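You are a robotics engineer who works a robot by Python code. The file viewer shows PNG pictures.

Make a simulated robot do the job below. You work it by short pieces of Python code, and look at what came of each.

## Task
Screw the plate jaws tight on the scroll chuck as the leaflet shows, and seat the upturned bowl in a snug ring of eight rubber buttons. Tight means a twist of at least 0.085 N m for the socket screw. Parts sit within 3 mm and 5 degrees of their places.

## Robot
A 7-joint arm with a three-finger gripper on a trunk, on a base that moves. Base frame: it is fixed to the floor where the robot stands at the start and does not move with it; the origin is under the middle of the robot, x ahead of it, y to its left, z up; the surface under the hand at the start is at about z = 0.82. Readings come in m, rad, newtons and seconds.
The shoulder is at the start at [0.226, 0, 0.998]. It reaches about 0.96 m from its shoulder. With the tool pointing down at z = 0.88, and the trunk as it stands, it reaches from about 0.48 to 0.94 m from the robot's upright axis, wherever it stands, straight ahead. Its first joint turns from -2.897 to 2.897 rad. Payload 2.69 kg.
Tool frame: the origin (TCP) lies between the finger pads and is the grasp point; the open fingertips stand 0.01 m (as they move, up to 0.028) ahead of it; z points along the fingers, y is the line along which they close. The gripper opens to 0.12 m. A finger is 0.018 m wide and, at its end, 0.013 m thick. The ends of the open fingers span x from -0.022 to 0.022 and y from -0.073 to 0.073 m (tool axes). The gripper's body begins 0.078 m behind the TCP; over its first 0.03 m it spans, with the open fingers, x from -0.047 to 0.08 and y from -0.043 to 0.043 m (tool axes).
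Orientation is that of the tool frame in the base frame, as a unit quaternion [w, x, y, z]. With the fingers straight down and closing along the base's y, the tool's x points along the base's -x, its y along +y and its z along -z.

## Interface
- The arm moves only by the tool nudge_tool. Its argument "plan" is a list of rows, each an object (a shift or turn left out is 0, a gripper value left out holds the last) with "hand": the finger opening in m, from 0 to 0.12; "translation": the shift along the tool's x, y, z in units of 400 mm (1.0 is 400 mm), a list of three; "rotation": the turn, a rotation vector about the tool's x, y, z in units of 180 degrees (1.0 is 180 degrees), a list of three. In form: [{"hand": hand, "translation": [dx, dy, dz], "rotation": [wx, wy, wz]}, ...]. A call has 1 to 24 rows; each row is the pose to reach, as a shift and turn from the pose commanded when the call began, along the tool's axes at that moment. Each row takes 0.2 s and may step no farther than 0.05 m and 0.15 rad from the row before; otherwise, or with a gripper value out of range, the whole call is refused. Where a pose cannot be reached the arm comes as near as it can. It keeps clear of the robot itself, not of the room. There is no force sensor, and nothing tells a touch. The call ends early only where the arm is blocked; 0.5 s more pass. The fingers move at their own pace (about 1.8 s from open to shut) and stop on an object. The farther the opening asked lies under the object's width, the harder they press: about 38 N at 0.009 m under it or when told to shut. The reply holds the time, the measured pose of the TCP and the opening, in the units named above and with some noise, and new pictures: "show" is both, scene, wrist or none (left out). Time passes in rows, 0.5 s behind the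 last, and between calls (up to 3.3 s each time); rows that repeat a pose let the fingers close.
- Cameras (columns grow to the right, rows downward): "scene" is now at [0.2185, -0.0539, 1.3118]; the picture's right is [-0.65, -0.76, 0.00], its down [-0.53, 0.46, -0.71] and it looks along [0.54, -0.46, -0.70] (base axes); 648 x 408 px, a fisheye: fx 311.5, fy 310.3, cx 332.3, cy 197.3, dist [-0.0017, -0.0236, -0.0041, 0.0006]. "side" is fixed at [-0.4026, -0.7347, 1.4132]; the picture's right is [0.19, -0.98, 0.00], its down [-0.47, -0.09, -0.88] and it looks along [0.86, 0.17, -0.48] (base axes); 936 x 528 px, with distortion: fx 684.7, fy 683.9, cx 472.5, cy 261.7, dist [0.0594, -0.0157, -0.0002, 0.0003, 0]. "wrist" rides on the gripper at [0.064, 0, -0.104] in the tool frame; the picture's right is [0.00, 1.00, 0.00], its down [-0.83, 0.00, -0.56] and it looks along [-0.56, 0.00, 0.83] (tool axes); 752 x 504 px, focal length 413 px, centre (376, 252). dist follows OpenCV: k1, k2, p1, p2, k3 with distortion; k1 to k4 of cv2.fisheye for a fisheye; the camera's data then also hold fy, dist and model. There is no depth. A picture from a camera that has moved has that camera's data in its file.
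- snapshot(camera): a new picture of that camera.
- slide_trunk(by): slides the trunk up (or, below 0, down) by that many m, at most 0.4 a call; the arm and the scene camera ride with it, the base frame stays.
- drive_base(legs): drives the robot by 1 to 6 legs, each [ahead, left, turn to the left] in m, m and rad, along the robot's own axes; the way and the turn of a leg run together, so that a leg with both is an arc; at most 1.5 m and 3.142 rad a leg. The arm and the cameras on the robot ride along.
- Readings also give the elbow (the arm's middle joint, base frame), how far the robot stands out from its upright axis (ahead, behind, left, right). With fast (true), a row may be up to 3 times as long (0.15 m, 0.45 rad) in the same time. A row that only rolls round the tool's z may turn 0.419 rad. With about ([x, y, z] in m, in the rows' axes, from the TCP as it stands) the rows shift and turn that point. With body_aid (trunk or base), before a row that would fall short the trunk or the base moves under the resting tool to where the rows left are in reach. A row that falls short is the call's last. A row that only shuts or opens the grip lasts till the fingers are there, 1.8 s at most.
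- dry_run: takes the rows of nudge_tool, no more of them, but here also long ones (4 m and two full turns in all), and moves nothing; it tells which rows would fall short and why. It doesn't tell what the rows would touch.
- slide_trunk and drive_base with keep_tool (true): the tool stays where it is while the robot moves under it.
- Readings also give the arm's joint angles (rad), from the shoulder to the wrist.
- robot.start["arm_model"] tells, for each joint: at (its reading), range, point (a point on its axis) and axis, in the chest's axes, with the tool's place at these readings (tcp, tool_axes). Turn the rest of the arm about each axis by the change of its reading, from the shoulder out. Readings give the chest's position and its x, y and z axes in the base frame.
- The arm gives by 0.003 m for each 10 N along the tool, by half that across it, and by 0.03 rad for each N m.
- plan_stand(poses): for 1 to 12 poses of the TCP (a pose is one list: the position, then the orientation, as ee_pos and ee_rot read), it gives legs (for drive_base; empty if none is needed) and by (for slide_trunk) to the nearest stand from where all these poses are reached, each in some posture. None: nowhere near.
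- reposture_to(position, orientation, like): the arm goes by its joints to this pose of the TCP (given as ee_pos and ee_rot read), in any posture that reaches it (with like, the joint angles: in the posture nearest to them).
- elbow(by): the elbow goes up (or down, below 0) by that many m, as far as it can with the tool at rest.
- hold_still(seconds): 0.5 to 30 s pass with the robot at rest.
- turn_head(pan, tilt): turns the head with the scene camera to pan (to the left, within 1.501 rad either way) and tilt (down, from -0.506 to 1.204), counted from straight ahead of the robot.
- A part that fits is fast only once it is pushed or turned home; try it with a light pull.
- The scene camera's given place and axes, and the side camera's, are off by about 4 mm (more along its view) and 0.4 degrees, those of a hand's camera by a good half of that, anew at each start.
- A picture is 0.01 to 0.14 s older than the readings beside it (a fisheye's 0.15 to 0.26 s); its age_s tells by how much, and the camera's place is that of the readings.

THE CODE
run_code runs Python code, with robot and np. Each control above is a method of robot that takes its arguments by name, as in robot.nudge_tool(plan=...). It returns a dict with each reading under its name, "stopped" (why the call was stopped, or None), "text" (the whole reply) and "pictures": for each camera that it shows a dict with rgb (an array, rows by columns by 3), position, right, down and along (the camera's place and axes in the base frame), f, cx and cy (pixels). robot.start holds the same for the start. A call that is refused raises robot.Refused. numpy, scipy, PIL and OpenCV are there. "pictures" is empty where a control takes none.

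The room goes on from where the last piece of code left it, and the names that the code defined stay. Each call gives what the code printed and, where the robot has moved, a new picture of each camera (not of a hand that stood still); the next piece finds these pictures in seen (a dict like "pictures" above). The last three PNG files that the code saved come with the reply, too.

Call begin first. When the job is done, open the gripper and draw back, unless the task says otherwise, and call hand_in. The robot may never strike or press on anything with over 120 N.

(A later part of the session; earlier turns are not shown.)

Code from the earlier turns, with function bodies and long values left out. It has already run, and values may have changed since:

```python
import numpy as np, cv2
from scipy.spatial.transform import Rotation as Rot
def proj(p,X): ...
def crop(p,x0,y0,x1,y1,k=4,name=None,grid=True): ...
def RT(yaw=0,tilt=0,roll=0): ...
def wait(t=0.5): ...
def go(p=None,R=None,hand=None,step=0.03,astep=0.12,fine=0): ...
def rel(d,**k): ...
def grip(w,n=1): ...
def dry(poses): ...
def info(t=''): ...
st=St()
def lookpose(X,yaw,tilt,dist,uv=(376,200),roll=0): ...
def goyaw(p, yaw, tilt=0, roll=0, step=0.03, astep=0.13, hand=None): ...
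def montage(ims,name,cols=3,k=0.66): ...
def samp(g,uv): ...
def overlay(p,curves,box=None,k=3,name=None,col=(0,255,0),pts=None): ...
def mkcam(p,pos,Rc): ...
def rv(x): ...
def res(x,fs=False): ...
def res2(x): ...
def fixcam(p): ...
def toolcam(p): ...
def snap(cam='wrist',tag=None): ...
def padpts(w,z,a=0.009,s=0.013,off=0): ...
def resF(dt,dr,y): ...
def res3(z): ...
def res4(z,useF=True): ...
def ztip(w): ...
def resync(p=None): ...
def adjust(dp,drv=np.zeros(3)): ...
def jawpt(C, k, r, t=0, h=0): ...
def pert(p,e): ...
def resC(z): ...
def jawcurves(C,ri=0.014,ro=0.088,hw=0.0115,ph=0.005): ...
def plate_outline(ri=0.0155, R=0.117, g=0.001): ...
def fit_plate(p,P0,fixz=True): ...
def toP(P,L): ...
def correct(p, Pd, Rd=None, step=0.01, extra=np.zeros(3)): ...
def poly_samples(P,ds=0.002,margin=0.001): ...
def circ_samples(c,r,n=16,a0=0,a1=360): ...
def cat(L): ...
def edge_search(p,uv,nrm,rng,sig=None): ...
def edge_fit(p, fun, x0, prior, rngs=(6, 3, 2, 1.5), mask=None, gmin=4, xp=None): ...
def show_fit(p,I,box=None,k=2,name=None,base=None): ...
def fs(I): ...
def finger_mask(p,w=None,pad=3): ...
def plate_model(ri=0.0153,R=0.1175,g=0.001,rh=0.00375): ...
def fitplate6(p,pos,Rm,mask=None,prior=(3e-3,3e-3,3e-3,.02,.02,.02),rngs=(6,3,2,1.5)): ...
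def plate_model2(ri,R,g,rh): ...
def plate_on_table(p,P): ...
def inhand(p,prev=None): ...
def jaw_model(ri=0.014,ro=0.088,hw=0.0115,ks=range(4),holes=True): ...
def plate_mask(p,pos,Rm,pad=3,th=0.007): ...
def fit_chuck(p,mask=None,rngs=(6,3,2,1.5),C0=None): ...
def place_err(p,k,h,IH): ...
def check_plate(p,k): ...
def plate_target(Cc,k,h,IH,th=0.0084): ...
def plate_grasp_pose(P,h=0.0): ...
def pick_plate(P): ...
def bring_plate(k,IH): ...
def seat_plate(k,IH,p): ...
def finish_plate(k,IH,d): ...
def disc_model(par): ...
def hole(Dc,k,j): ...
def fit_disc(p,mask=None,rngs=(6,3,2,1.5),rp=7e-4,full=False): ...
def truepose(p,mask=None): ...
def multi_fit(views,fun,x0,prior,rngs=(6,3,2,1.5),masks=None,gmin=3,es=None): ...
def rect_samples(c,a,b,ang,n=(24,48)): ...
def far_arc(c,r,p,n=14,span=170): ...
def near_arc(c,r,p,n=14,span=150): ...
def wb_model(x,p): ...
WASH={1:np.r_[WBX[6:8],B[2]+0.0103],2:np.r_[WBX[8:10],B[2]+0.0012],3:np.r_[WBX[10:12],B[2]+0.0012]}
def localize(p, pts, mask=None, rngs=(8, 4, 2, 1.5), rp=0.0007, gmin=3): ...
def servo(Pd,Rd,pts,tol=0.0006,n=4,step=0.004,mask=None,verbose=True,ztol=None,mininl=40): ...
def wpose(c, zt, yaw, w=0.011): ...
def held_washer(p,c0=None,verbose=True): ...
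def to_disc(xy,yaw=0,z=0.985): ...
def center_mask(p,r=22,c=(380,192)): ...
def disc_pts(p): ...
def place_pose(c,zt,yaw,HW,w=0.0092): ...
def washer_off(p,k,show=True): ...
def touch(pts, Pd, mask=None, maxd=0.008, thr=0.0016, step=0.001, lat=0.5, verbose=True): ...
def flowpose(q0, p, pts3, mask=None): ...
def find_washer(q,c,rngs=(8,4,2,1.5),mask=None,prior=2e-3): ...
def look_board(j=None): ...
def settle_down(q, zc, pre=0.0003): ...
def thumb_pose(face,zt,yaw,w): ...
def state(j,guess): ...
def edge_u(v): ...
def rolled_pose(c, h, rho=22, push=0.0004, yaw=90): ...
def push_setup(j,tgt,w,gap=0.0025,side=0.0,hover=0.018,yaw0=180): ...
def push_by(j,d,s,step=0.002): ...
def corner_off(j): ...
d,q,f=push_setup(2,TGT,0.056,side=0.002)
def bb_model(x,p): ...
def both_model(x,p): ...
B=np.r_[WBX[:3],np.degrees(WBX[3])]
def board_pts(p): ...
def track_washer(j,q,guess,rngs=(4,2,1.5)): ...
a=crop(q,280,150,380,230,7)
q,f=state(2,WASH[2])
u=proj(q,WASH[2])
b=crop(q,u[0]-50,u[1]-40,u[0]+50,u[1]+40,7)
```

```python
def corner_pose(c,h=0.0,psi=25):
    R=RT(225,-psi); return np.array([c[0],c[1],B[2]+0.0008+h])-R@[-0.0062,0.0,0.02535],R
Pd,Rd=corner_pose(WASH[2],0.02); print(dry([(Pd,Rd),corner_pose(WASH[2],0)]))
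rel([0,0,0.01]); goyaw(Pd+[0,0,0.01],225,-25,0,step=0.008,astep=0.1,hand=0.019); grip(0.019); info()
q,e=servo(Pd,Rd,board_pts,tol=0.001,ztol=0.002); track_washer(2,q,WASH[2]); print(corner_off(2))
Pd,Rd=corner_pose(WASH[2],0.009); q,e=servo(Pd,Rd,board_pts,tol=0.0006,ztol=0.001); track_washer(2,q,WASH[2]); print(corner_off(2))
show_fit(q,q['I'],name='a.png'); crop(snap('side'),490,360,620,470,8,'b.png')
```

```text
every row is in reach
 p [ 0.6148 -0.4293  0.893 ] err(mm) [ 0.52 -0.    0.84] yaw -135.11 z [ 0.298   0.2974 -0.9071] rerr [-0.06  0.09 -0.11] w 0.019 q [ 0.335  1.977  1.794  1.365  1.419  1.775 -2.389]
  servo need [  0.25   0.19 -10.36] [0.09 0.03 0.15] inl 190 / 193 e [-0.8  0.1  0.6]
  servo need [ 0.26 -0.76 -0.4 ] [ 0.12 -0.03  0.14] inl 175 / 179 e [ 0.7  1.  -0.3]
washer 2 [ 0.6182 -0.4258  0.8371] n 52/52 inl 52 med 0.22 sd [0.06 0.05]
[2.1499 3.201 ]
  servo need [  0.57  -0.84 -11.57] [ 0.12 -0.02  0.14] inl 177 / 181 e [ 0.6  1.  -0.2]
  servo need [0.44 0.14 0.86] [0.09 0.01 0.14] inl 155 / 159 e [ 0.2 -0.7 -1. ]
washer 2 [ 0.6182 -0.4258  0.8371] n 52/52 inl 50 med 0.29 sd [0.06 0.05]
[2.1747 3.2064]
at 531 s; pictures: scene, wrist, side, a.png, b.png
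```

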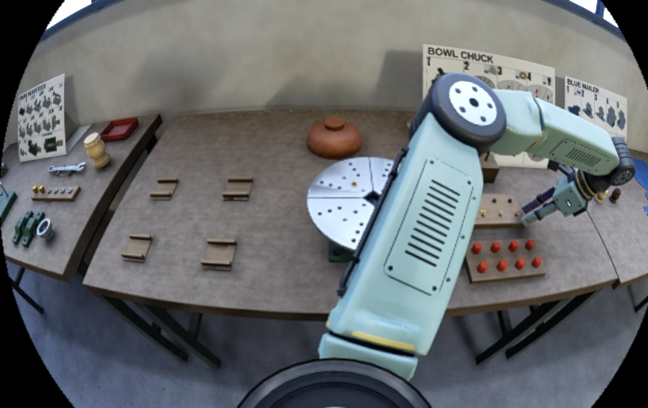

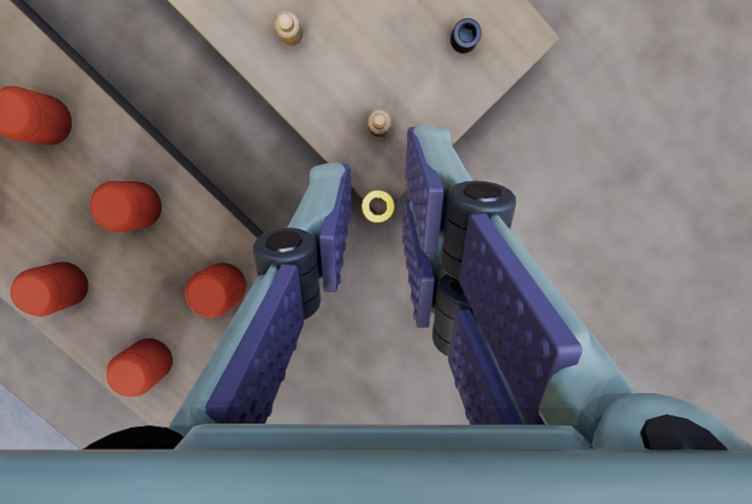

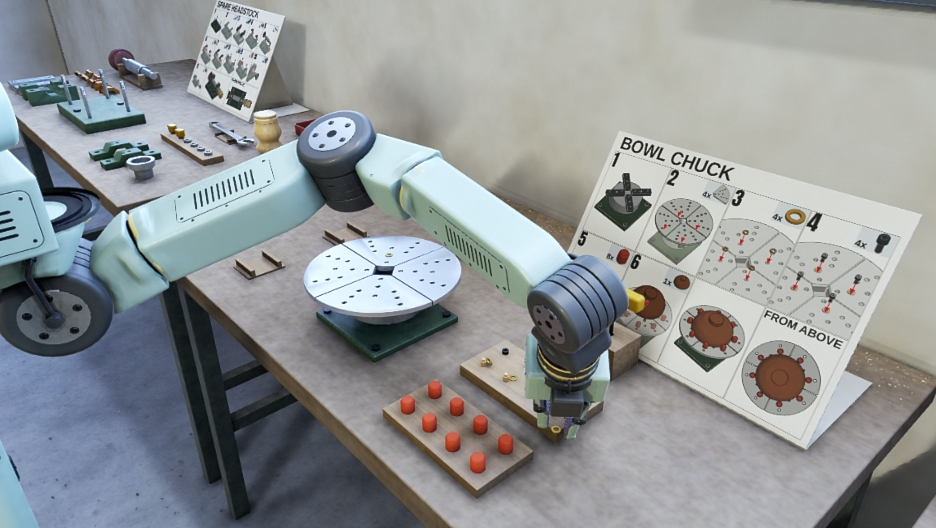

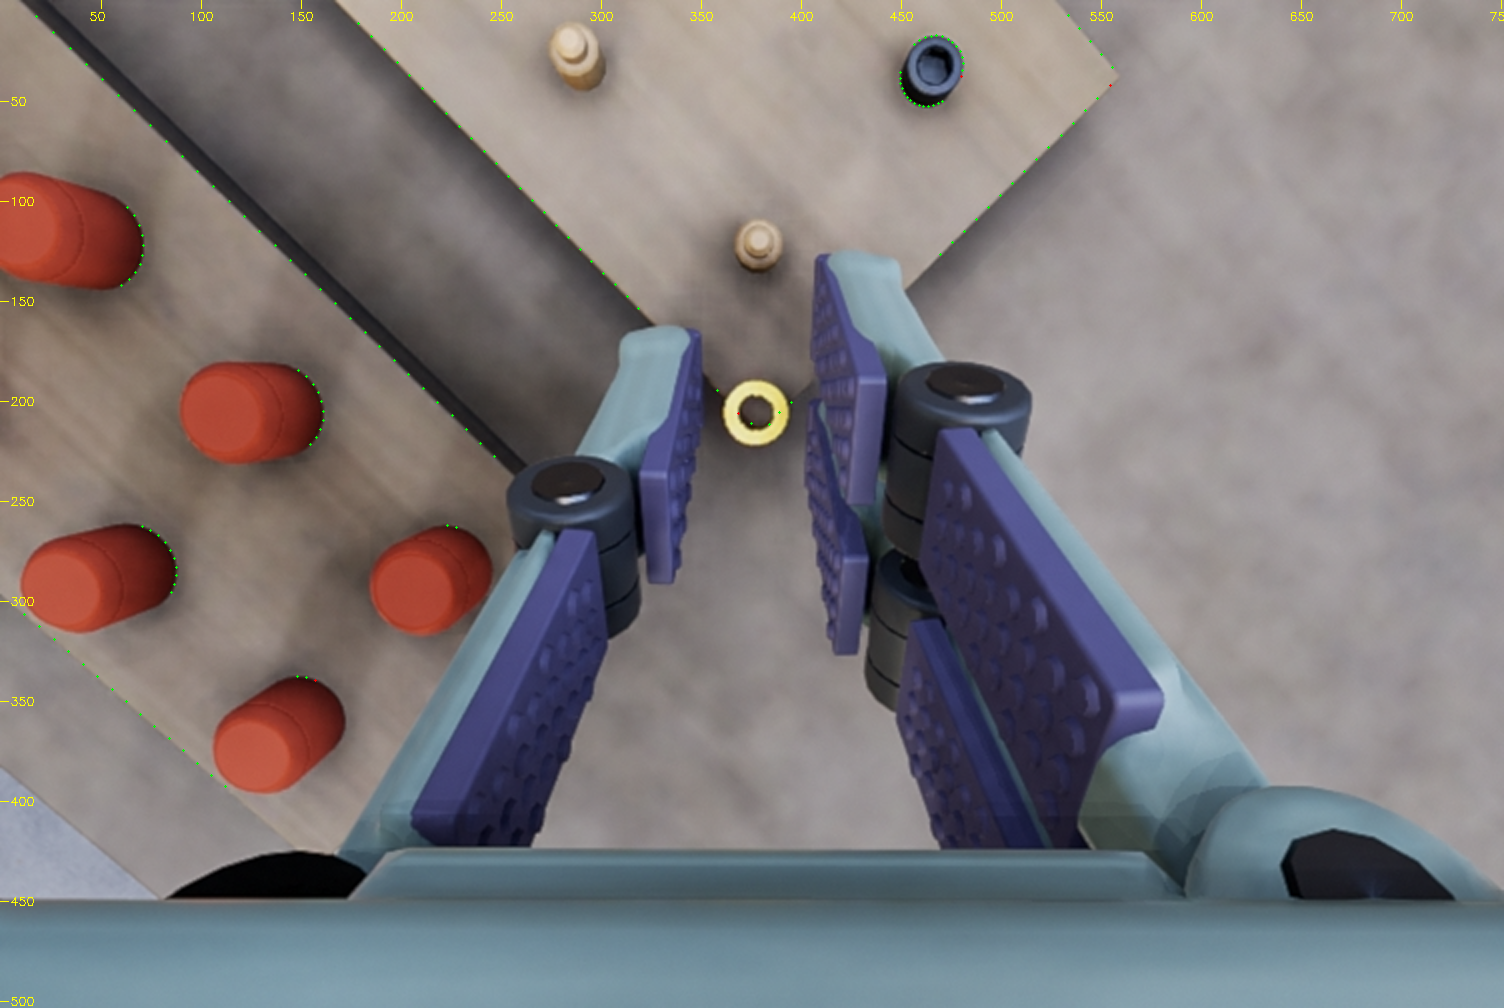

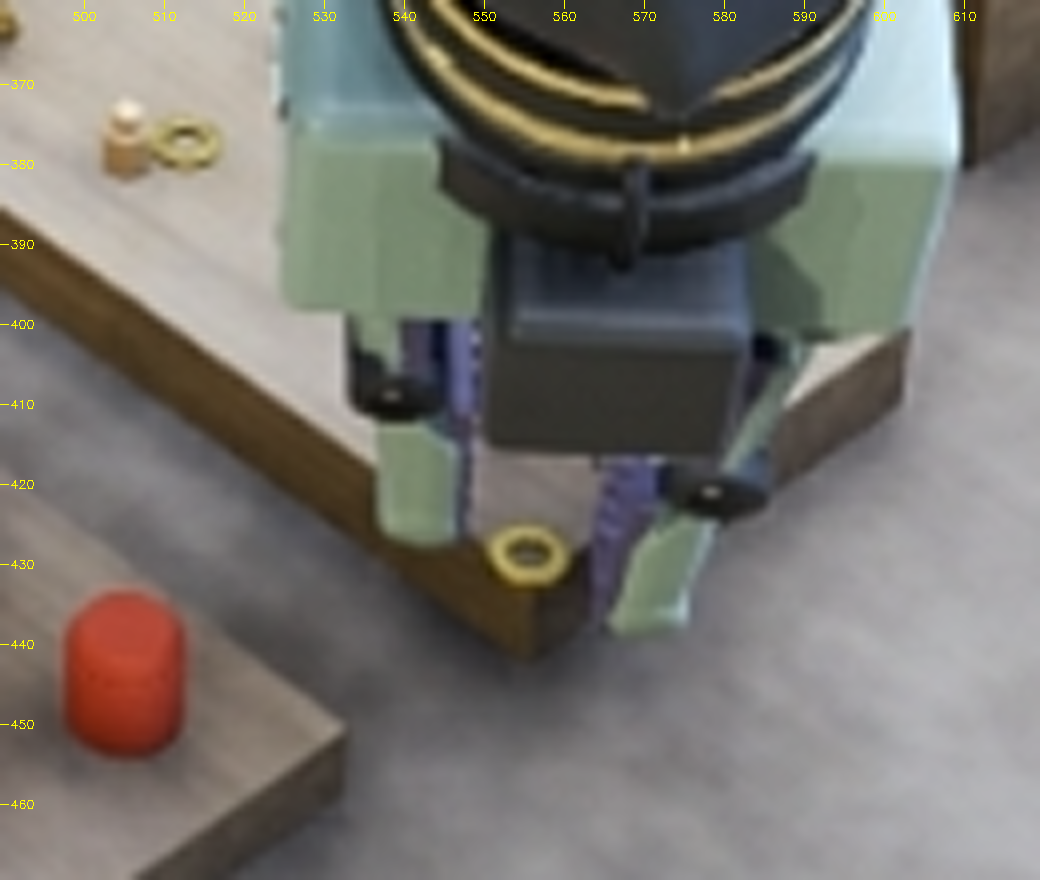

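```python
import inspect
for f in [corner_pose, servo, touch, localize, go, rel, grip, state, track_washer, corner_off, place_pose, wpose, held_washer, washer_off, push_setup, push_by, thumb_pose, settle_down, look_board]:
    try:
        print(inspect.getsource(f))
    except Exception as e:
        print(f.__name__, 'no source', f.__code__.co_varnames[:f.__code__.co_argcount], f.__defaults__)
p=snap('wrist','now')
info()
```

```text
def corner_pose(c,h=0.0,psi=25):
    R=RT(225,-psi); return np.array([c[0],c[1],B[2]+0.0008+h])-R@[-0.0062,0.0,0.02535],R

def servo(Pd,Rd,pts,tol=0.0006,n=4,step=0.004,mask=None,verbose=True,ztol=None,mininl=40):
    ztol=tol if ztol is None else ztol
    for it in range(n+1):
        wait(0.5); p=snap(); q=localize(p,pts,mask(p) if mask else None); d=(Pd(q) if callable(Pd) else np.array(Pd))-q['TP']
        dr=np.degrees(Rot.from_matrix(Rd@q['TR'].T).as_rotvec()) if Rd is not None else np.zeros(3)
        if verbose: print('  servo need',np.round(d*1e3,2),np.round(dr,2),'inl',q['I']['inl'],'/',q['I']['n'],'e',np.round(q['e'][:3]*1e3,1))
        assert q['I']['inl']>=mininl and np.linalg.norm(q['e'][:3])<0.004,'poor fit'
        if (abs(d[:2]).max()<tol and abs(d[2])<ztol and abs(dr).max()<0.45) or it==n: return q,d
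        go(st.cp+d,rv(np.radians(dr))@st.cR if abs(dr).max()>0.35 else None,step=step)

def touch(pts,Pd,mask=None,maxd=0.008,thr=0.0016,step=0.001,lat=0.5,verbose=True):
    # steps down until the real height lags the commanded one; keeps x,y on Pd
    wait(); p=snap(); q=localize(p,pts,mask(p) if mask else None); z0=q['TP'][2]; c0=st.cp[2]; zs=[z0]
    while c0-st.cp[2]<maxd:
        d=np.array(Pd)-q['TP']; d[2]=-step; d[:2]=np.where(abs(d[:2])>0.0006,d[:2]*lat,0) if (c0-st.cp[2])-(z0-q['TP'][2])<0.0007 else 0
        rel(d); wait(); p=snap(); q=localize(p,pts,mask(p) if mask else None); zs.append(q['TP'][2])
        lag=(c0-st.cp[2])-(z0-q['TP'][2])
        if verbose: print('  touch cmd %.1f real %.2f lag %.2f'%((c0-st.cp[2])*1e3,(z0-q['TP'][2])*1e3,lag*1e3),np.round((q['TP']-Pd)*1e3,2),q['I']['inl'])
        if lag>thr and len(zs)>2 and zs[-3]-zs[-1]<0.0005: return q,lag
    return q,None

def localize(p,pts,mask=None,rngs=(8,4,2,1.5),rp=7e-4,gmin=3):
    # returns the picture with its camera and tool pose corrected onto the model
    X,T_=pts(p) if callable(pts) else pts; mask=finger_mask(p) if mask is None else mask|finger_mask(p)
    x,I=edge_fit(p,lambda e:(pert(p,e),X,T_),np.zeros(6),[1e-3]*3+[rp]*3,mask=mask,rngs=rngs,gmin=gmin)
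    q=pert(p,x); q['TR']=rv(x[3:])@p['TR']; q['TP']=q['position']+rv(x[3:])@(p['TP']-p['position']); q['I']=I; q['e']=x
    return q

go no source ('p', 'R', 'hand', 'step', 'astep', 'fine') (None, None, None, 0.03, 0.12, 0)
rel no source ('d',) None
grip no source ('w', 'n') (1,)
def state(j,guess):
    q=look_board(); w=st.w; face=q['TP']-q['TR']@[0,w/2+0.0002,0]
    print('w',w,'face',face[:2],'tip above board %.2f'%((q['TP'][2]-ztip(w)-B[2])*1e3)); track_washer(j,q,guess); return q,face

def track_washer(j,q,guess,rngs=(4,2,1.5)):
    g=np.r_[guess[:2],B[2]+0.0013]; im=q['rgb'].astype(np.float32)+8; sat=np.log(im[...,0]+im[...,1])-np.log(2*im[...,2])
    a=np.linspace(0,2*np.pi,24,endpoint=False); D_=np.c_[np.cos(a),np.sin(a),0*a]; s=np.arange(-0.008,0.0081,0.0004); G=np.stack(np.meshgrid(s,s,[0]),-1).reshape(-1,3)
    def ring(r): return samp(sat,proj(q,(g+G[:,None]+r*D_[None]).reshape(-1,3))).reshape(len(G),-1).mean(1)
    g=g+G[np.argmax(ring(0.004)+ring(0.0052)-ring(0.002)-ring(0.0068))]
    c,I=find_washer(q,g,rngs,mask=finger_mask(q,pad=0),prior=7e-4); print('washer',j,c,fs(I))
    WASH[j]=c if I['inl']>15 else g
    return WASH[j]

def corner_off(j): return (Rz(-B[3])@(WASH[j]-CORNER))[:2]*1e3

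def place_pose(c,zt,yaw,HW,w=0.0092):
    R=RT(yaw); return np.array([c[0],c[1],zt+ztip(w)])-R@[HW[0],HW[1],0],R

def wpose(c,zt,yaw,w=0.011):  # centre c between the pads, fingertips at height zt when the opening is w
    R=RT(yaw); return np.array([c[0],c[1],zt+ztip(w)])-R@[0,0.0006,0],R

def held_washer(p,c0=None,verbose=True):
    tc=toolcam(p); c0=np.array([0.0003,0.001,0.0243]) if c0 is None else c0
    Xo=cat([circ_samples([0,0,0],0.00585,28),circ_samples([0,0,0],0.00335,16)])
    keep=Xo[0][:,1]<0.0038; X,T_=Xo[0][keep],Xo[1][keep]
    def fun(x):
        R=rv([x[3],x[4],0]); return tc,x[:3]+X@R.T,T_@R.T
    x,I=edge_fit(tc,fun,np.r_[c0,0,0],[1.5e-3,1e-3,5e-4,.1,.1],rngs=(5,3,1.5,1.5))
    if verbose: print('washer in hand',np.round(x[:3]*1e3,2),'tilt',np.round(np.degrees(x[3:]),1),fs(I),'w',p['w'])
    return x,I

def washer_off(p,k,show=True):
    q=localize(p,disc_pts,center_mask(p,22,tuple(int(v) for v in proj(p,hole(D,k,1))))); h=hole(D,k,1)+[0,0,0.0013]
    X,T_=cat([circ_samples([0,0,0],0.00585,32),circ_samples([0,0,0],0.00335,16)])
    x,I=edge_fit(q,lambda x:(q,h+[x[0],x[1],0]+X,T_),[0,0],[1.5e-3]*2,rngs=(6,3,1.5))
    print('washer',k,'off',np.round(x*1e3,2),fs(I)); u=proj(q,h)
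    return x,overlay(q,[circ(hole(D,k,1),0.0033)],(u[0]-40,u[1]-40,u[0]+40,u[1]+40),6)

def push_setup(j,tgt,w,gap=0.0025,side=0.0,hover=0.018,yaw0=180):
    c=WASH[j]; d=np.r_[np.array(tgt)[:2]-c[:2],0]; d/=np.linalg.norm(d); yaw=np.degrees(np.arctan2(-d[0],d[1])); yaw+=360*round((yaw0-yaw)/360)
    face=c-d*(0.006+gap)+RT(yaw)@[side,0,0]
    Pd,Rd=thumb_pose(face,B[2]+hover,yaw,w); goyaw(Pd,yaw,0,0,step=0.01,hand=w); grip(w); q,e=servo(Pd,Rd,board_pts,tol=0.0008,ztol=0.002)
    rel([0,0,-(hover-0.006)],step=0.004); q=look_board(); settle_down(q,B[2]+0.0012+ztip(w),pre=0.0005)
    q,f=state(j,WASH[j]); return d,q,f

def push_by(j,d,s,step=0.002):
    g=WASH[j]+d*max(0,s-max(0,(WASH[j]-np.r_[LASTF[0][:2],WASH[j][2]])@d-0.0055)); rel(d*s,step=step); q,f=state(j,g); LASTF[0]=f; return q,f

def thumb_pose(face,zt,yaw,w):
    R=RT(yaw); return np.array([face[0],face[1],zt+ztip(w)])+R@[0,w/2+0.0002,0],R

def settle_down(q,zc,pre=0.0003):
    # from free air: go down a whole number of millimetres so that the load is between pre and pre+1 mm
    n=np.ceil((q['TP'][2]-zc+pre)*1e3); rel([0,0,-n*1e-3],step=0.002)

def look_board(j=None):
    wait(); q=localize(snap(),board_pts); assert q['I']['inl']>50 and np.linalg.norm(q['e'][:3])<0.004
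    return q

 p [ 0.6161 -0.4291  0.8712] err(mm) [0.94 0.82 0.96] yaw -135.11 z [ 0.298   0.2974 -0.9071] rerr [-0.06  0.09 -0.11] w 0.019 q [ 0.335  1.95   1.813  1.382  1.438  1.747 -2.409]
at 531 s; pictures: none, as the robot has not moved
```

```python
q=look_board(); track_washer(2,q,WASH[2]); print(corner_off(2))
Pd,Rd=corner_pose(WASH[2],0); print('need',np.round((Pd-q['TP'])*1e3,2), np.round(np.degrees(Rot.from_matrix(Rd@q['TR'].T).as_rotvec()),2))
print('washer in tool',np.round(q['TR'].T@(WASH[2]-q['TP'])*1e3,2))
from PIL import Image
Image.fromarray(q['rgb']).resize((1504,1008),Image.BICUBIC).save('w.png')
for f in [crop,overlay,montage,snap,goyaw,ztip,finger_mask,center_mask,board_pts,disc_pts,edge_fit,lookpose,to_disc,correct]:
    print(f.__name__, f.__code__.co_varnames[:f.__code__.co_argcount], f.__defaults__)
```

```text
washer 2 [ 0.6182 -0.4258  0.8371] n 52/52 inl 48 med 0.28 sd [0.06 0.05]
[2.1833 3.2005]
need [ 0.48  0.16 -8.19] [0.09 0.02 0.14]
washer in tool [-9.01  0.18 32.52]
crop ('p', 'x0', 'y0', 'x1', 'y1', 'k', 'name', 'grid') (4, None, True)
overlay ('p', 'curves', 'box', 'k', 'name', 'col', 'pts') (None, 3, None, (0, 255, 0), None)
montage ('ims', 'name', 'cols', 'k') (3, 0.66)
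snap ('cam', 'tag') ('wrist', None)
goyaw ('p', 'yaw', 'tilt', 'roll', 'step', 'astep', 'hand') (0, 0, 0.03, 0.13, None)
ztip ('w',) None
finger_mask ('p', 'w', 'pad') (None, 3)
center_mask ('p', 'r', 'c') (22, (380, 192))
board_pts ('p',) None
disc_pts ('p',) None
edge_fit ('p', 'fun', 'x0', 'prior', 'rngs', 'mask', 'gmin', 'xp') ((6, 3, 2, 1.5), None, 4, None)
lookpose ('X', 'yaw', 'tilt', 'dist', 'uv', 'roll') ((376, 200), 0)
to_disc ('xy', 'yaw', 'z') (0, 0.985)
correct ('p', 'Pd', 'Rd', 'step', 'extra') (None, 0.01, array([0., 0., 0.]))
at 532 s; pictures: scene, wrist, side, w.png
```

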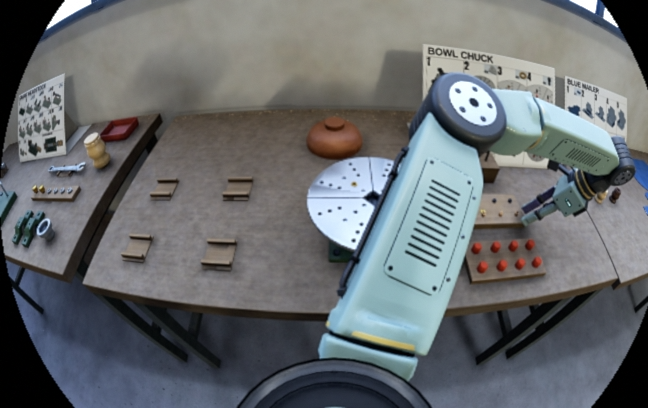

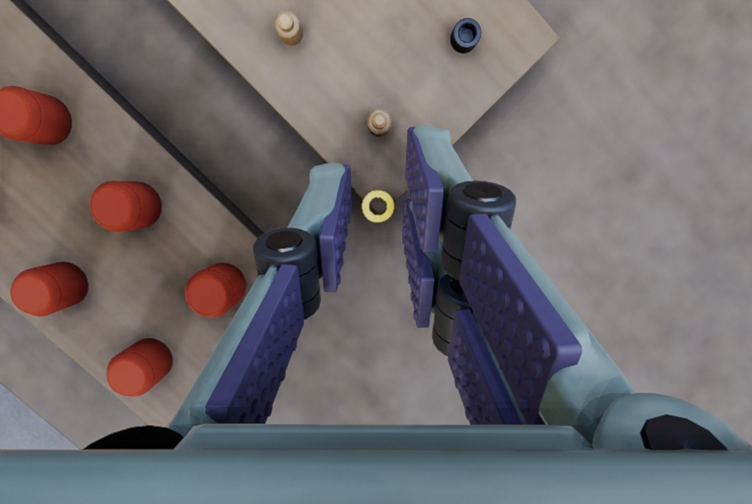

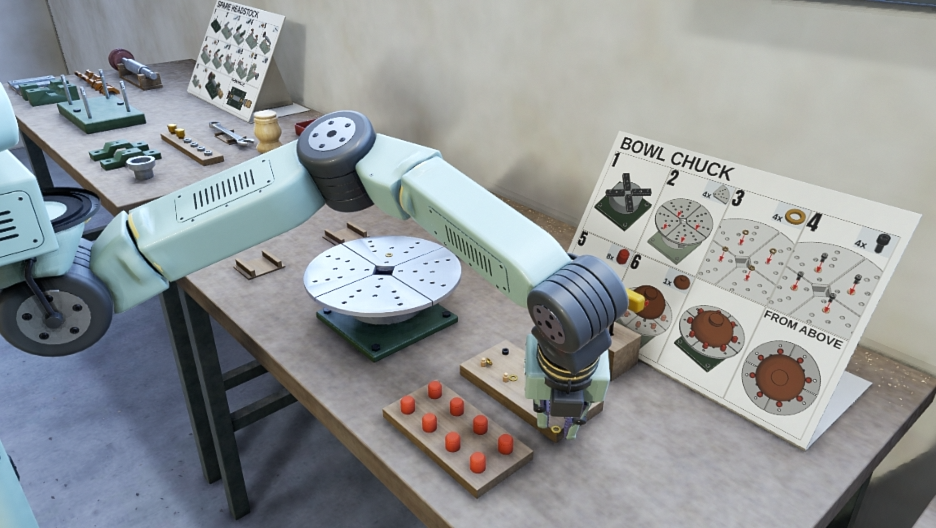

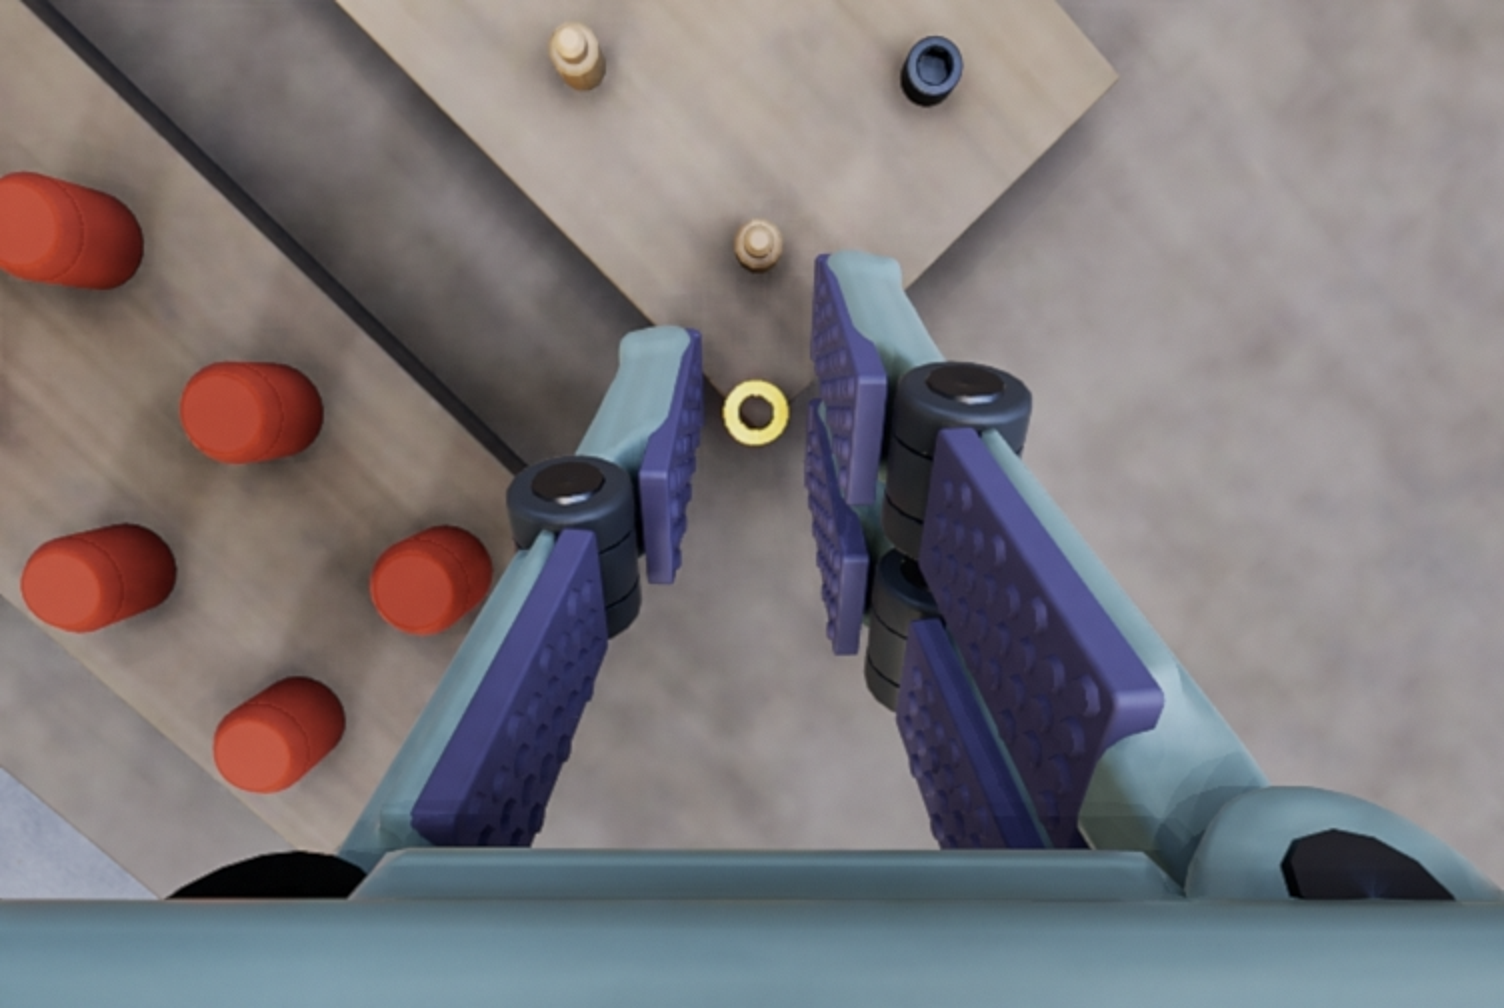

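```python
Pd,Rd=corner_pose(WASH[2],0)
rel([0,0,-0.004],step=0.002)
q,lag=touch(board_pts,Pd,maxd=0.0039)
track_washer(2,q,WASH[2]); print(corner_off(2),lag)
print('washer in tool',np.round(q['TR'].T@(WASH[2]-[0,0,0.0005]-q['TP'])*1e3,2))
crop(q,290,100,480,350,4,'w.png')
```

```text
touch cmd 1.0 real -0.13 lag 1.13 [-0.47 -0.07  3.71] 154
  touch cmd 2.0 real 1.24 lag 0.76 [-0.5  -0.04  2.34] 149
  touch cmd 3.0 real 1.17 lag 1.83 [-0.47 -0.03  2.41] 152
  touch cmd 4.0 real 3.26 lag 0.74 [-0.42 -1.04  0.32] 151
washer 2 [ 0.6182 -0.4258  0.8371] n 52/52 inl 46 med 0.32 sd [0.06 0.05]
[2.1842 3.2269] None
washer in tool [-5.34 -0.5  26.09]
at 537 s; pictures: scene, wrist, side, w.png
```

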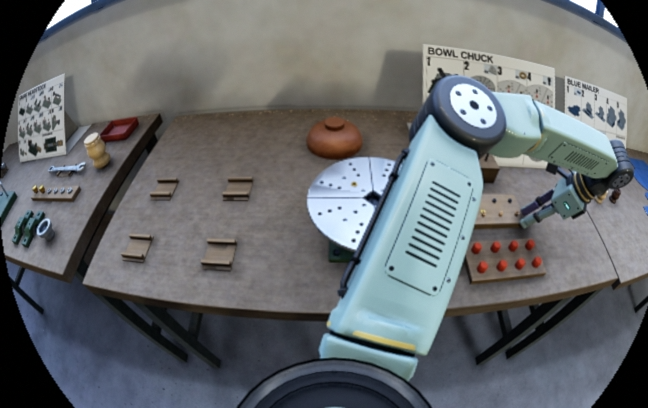

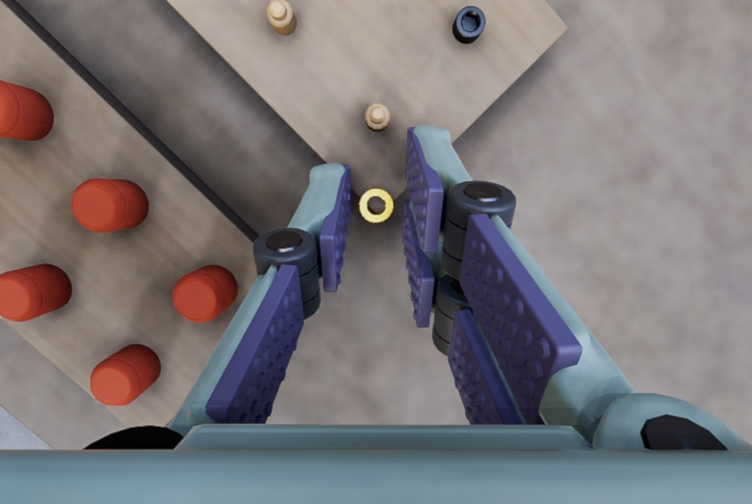

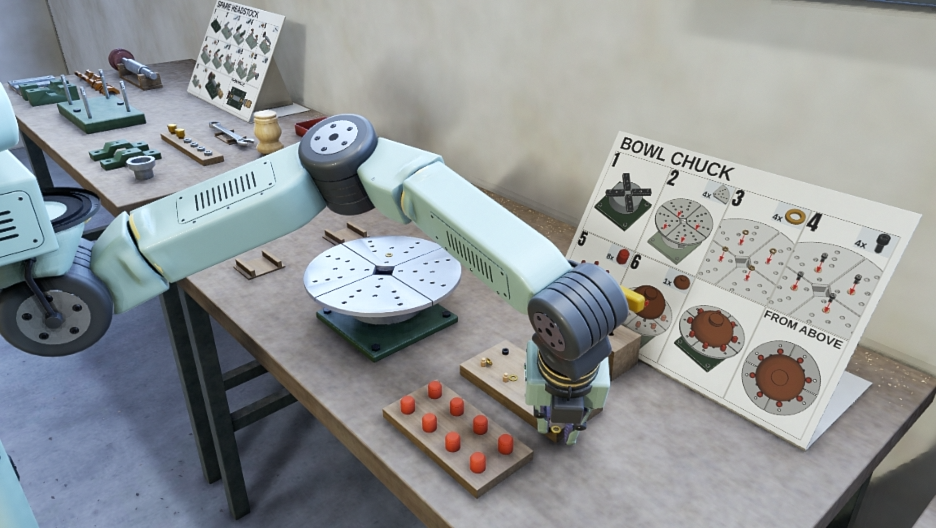

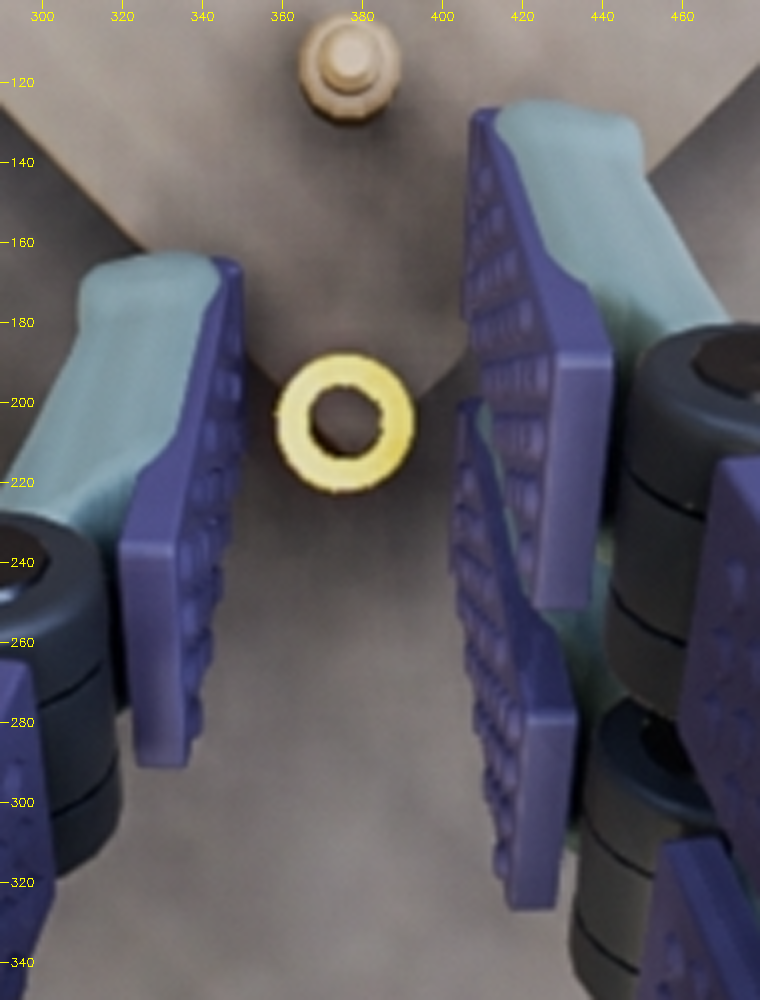

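```python
rel([0.0003,0.001,-0.0005]); q=look_board(); track_washer(2,q,WASH[2])
print(np.round((q['TP']-Pd)*1e3,2))
print('washer in tool',np.round(q['TR'].T@(WASH[2]-[0,0,0.0005]-q['TP'])*1e3,2))
crop(q,290,100,480,350,4,'w.png')
```

```text
washer 2 [ 0.6182 -0.4258  0.8371] n 52/52 inl 45 med 0.28 sd [0.06 0.05]
[-0.45  0.04  0.24]
washer in tool [-6.03  0.23 25.7 ]
at 538 s; pictures: scene, wrist, side, w.png
```

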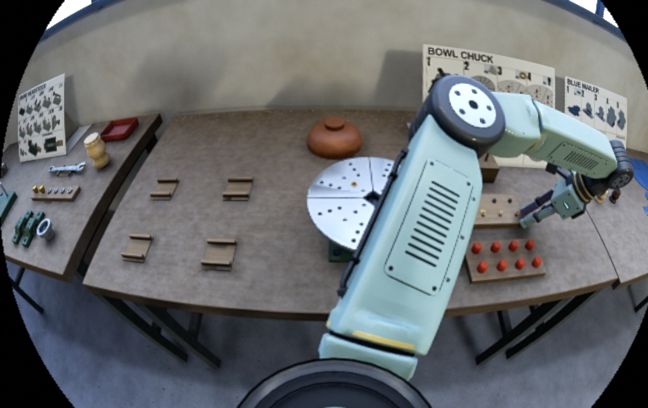

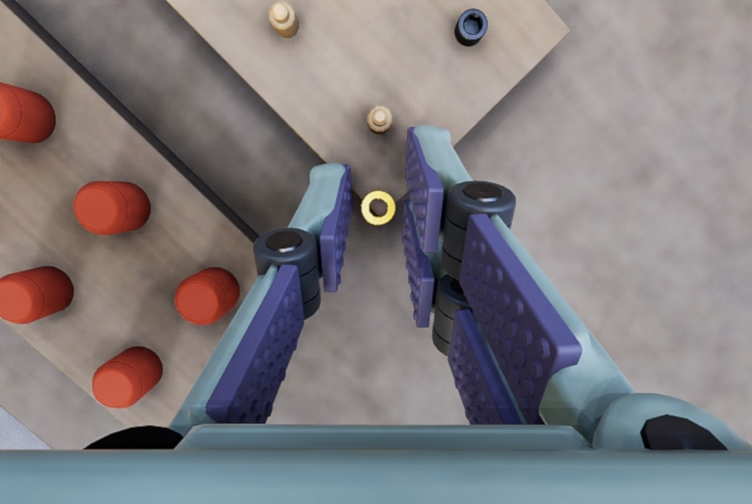

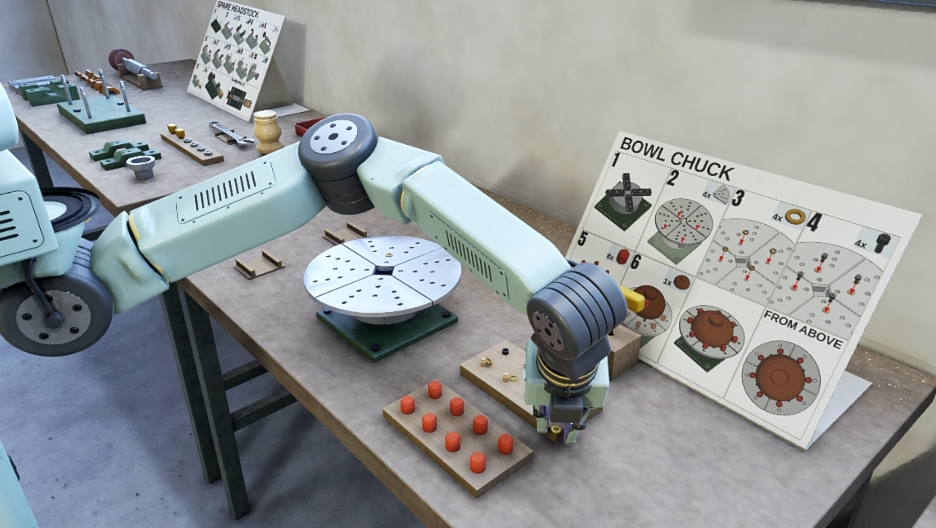

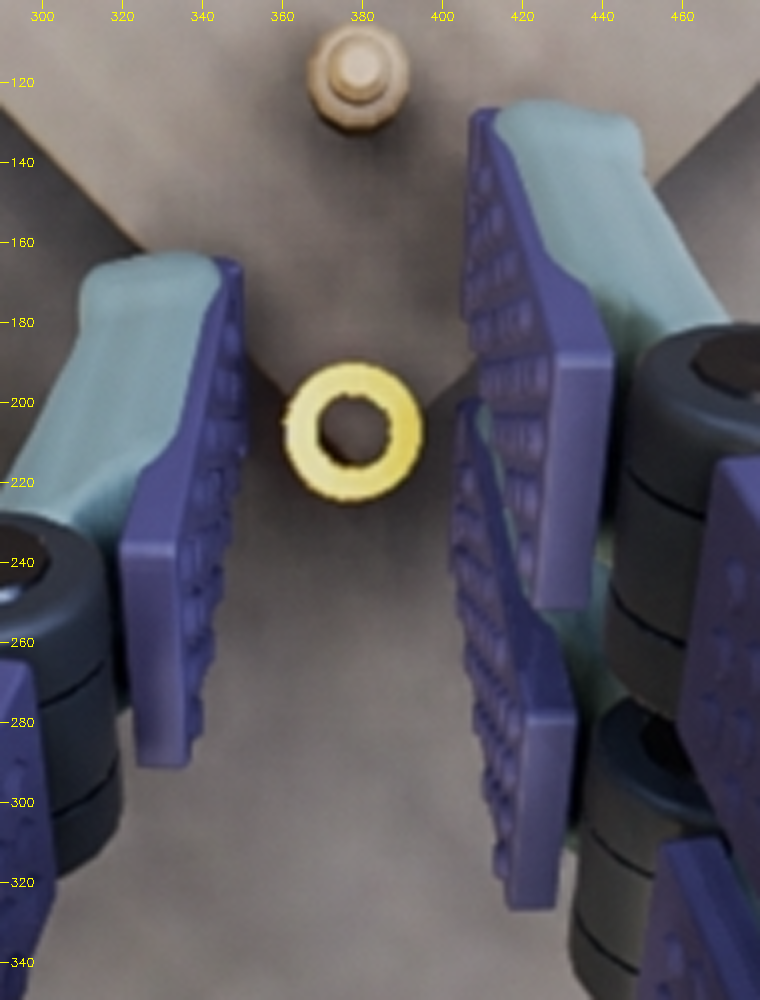

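```python
ims=[]
for w in [0.0155,0.0123,0.009]:
    grip(w); wait(); p=snap(); print(w,st.w); ims.append(crop(p,330,150,430,260,5,None,False))
montage(ims,'m.png',3,1.0)
q=localize(p,board_pts); track_washer(2,q,WASH[2]); print(np.round((q['TP']-Pd)*1e3,2),np.round(q['TR'].T@(WASH[2]-[0,0,0.0005]-q['TP'])*1e3,2))
```

```text
0.0155 0.0159
0.0123 0.0149
0.009 0.0124
washer 2 [ 0.6182 -0.4257  0.8371] n 52/52 inl 49 med 0.33 sd [0.06 0.05]
[-0.75 -0.88  0.7 ] [-5.55 -0.08 26.45]
at 542 s; pictures: scene, wrist, side, m.png
```

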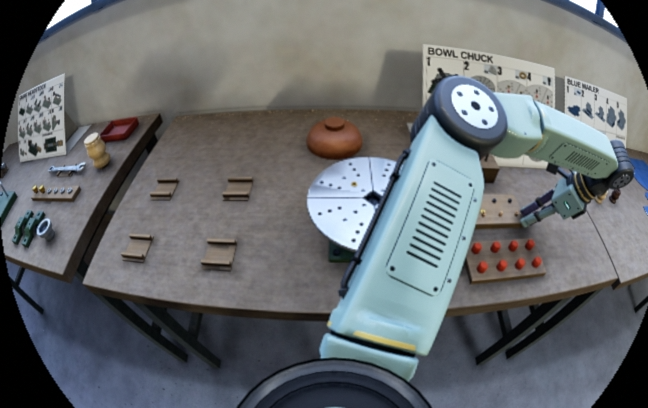

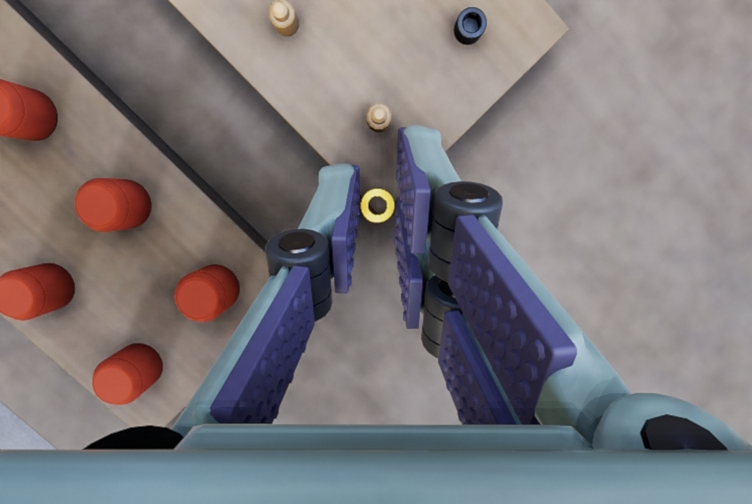

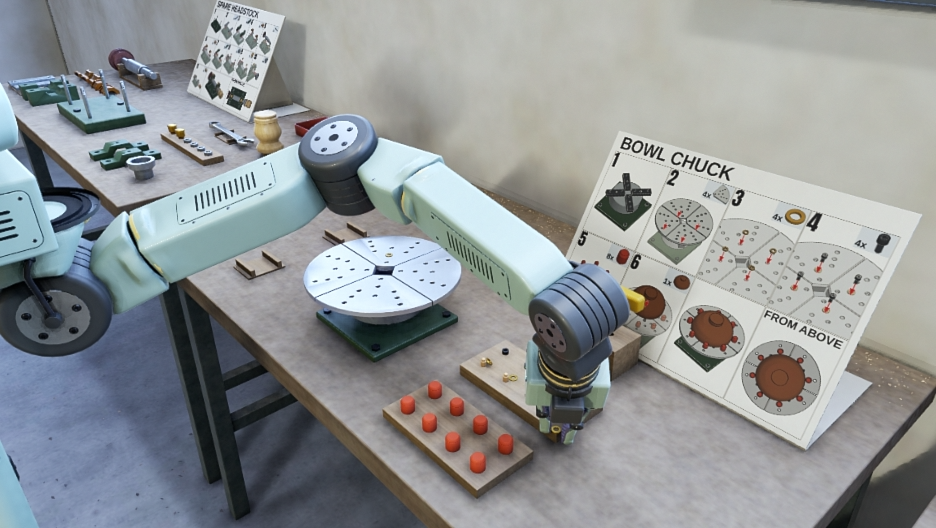

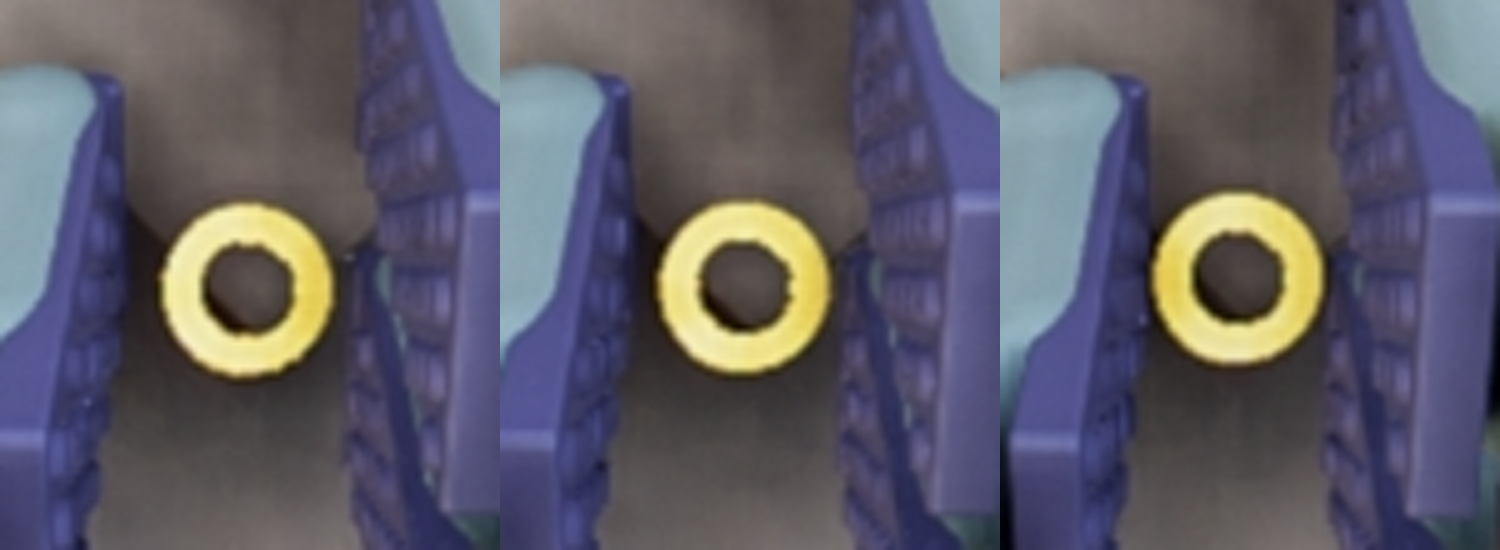

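```python
ims=[]
for i in range(3):
    rel([0,0,0.001]); wait(); p=snap(); q=localize(p,board_pts); ims.append(crop(p,330,150,430,260,5,None,False))
    print(st.w,np.round((q['TP']-Pd)*1e3,2),np.round(q['TR'].T@(WASH[2]-[0,0,0.0005]-q['TP'])*1e3,2))
montage(ims,'m.png',3,1.0)
```

```text
0.0119 [-0.71 -1.04  0.8 ] [-5.47 -0.24 26.59]
0.0111 [0.3  0.11 2.93] [-7.82 -0.21 27.85]
0.0111 [0.3  1.05 3.99] [-8.85  0.47 28.53]
at 545 s; pictures: scene, wrist, side, m.png
```

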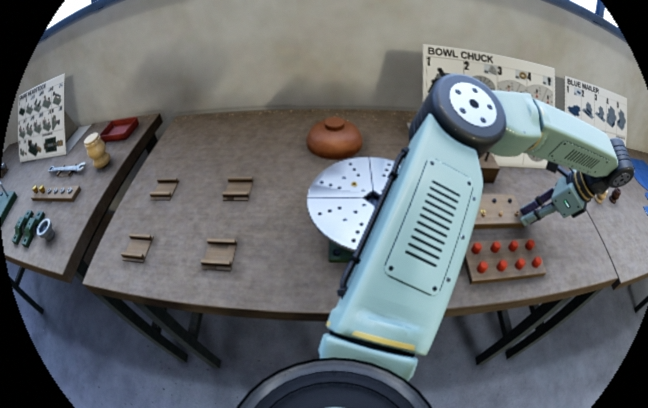

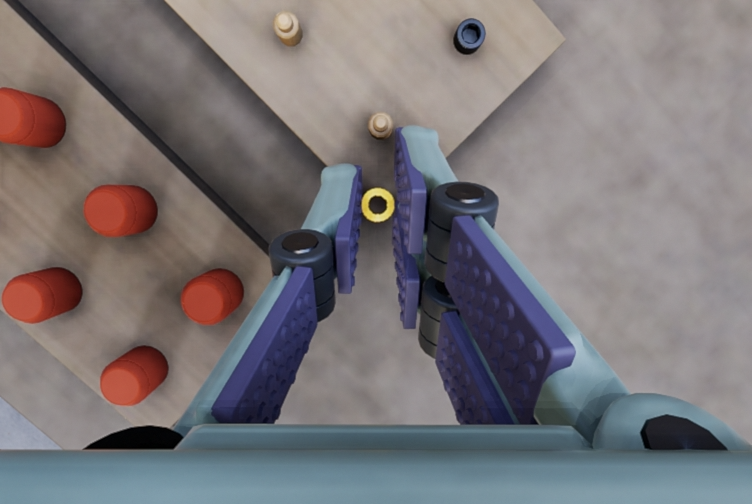

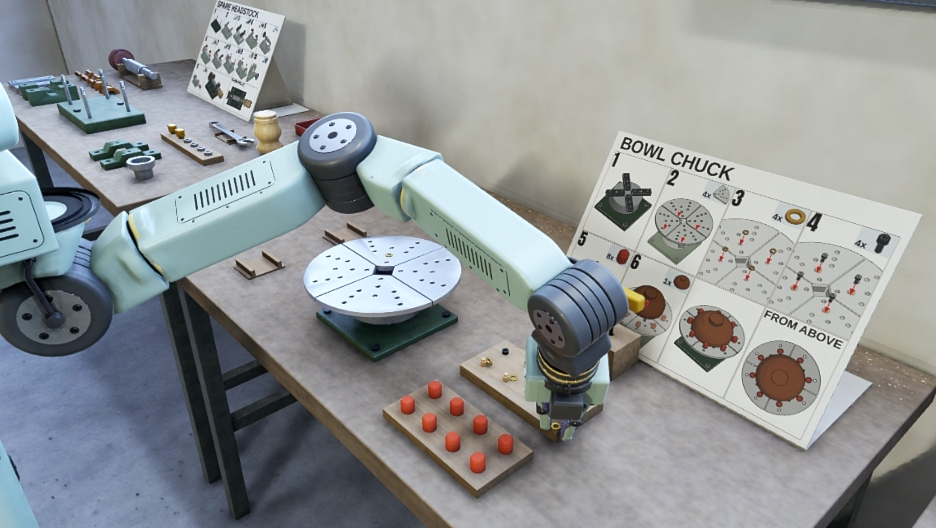

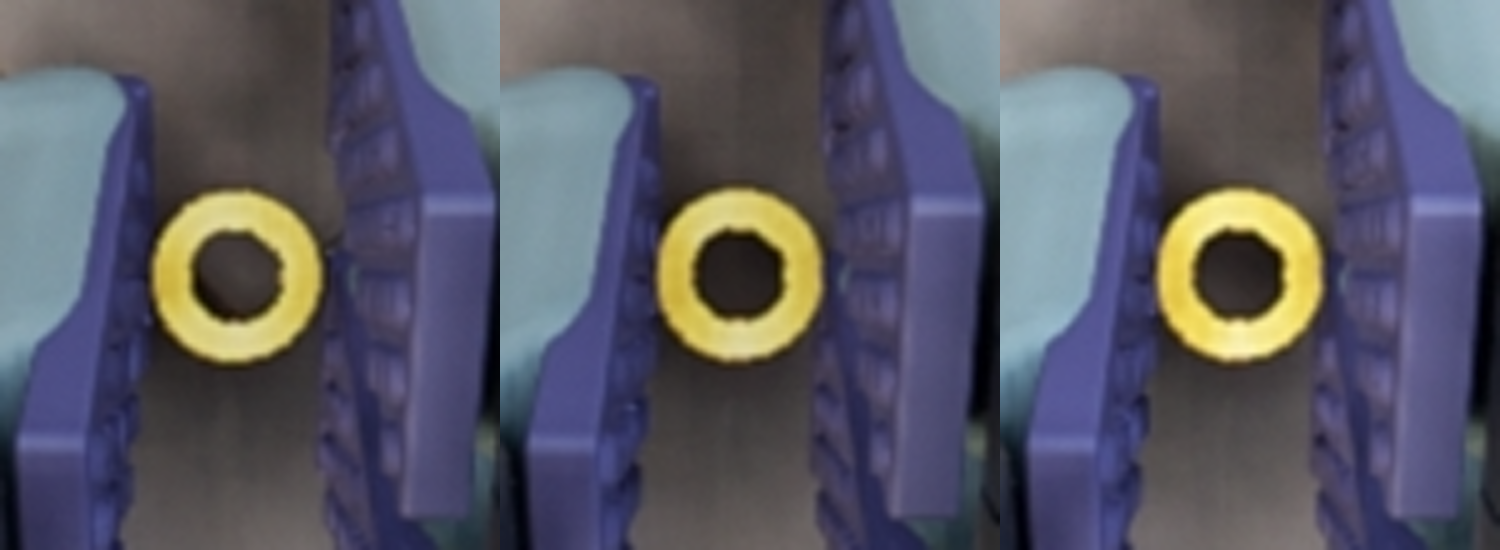

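```python
def held_tilt(p,c0,tilt0,verbose=True):
    tc=toolcam(p)
    X,T_=cat([circ_samples([0,0,-0.0006],0.00585,28),circ_samples([0,0,-0.0006],0.00335,16)])
    def fun(x):
        R=rv([x[3],x[4],0]); return tc,x[:3]+X@R.T,T_@R.T
    x,I=edge_fit(tc,fun,np.r_[c0,0,np.radians(tilt0)],[1.5e-3,1e-3,4e-4,.05,.05],rngs=(5,3,1.5,1.5))
    if verbose: print('washer in hand',np.round(x[:3]*1e3,2),'tilt',np.round(np.degrees(x[3:]),1),fs(I),'w',p['w'])
    return x,I
print(st.cR.T@[0,0,-1])
p=snap(); x,I=held_tilt(p,[-0.0055,0,0.0266],-25)
rel([0,0,0.024],step=0.004); wait(1.0); p=snap(); x,I=held_tilt(p,[-0.0055,0,0.0266],-25); ims=[crop(p,330,150,430,260,5,None,False)]
rel([0.025,0.03,0.0],step=0.006); wait(2.0); p=snap(); x,I=held_tilt(p,[-0.0055,0,0.0266],-25); ims.append(crop(p,330,150,430,260,5,None,False))
montage(ims,'m.png',2,1.0)
```

```text
[-0.4226  0.      0.9063]
washer in hand [-5.31  0.01 26.45] tilt [ -0.1 -25.4] n 44/44 inl 43 med 0.23 sd [ 0.2   0.06  0.37 49.73 49.61] w 0.0111
washer in hand [-5.36 -0.   26.51] tilt [ -0.1 -25.2] n 44/44 inl 44 med 0.11 sd [ 0.2   0.05  0.36 49.66 49.35] w 0.0111
washer in hand [-5.34 -0.   26.42] tilt [ -0.1 -25.4] n 44/44 inl 44 med 0.17 sd [ 0.2   0.05  0.36 49.71 49.49] w 0.0111
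at 552 s; pictures: scene, wrist, side, m.png
```

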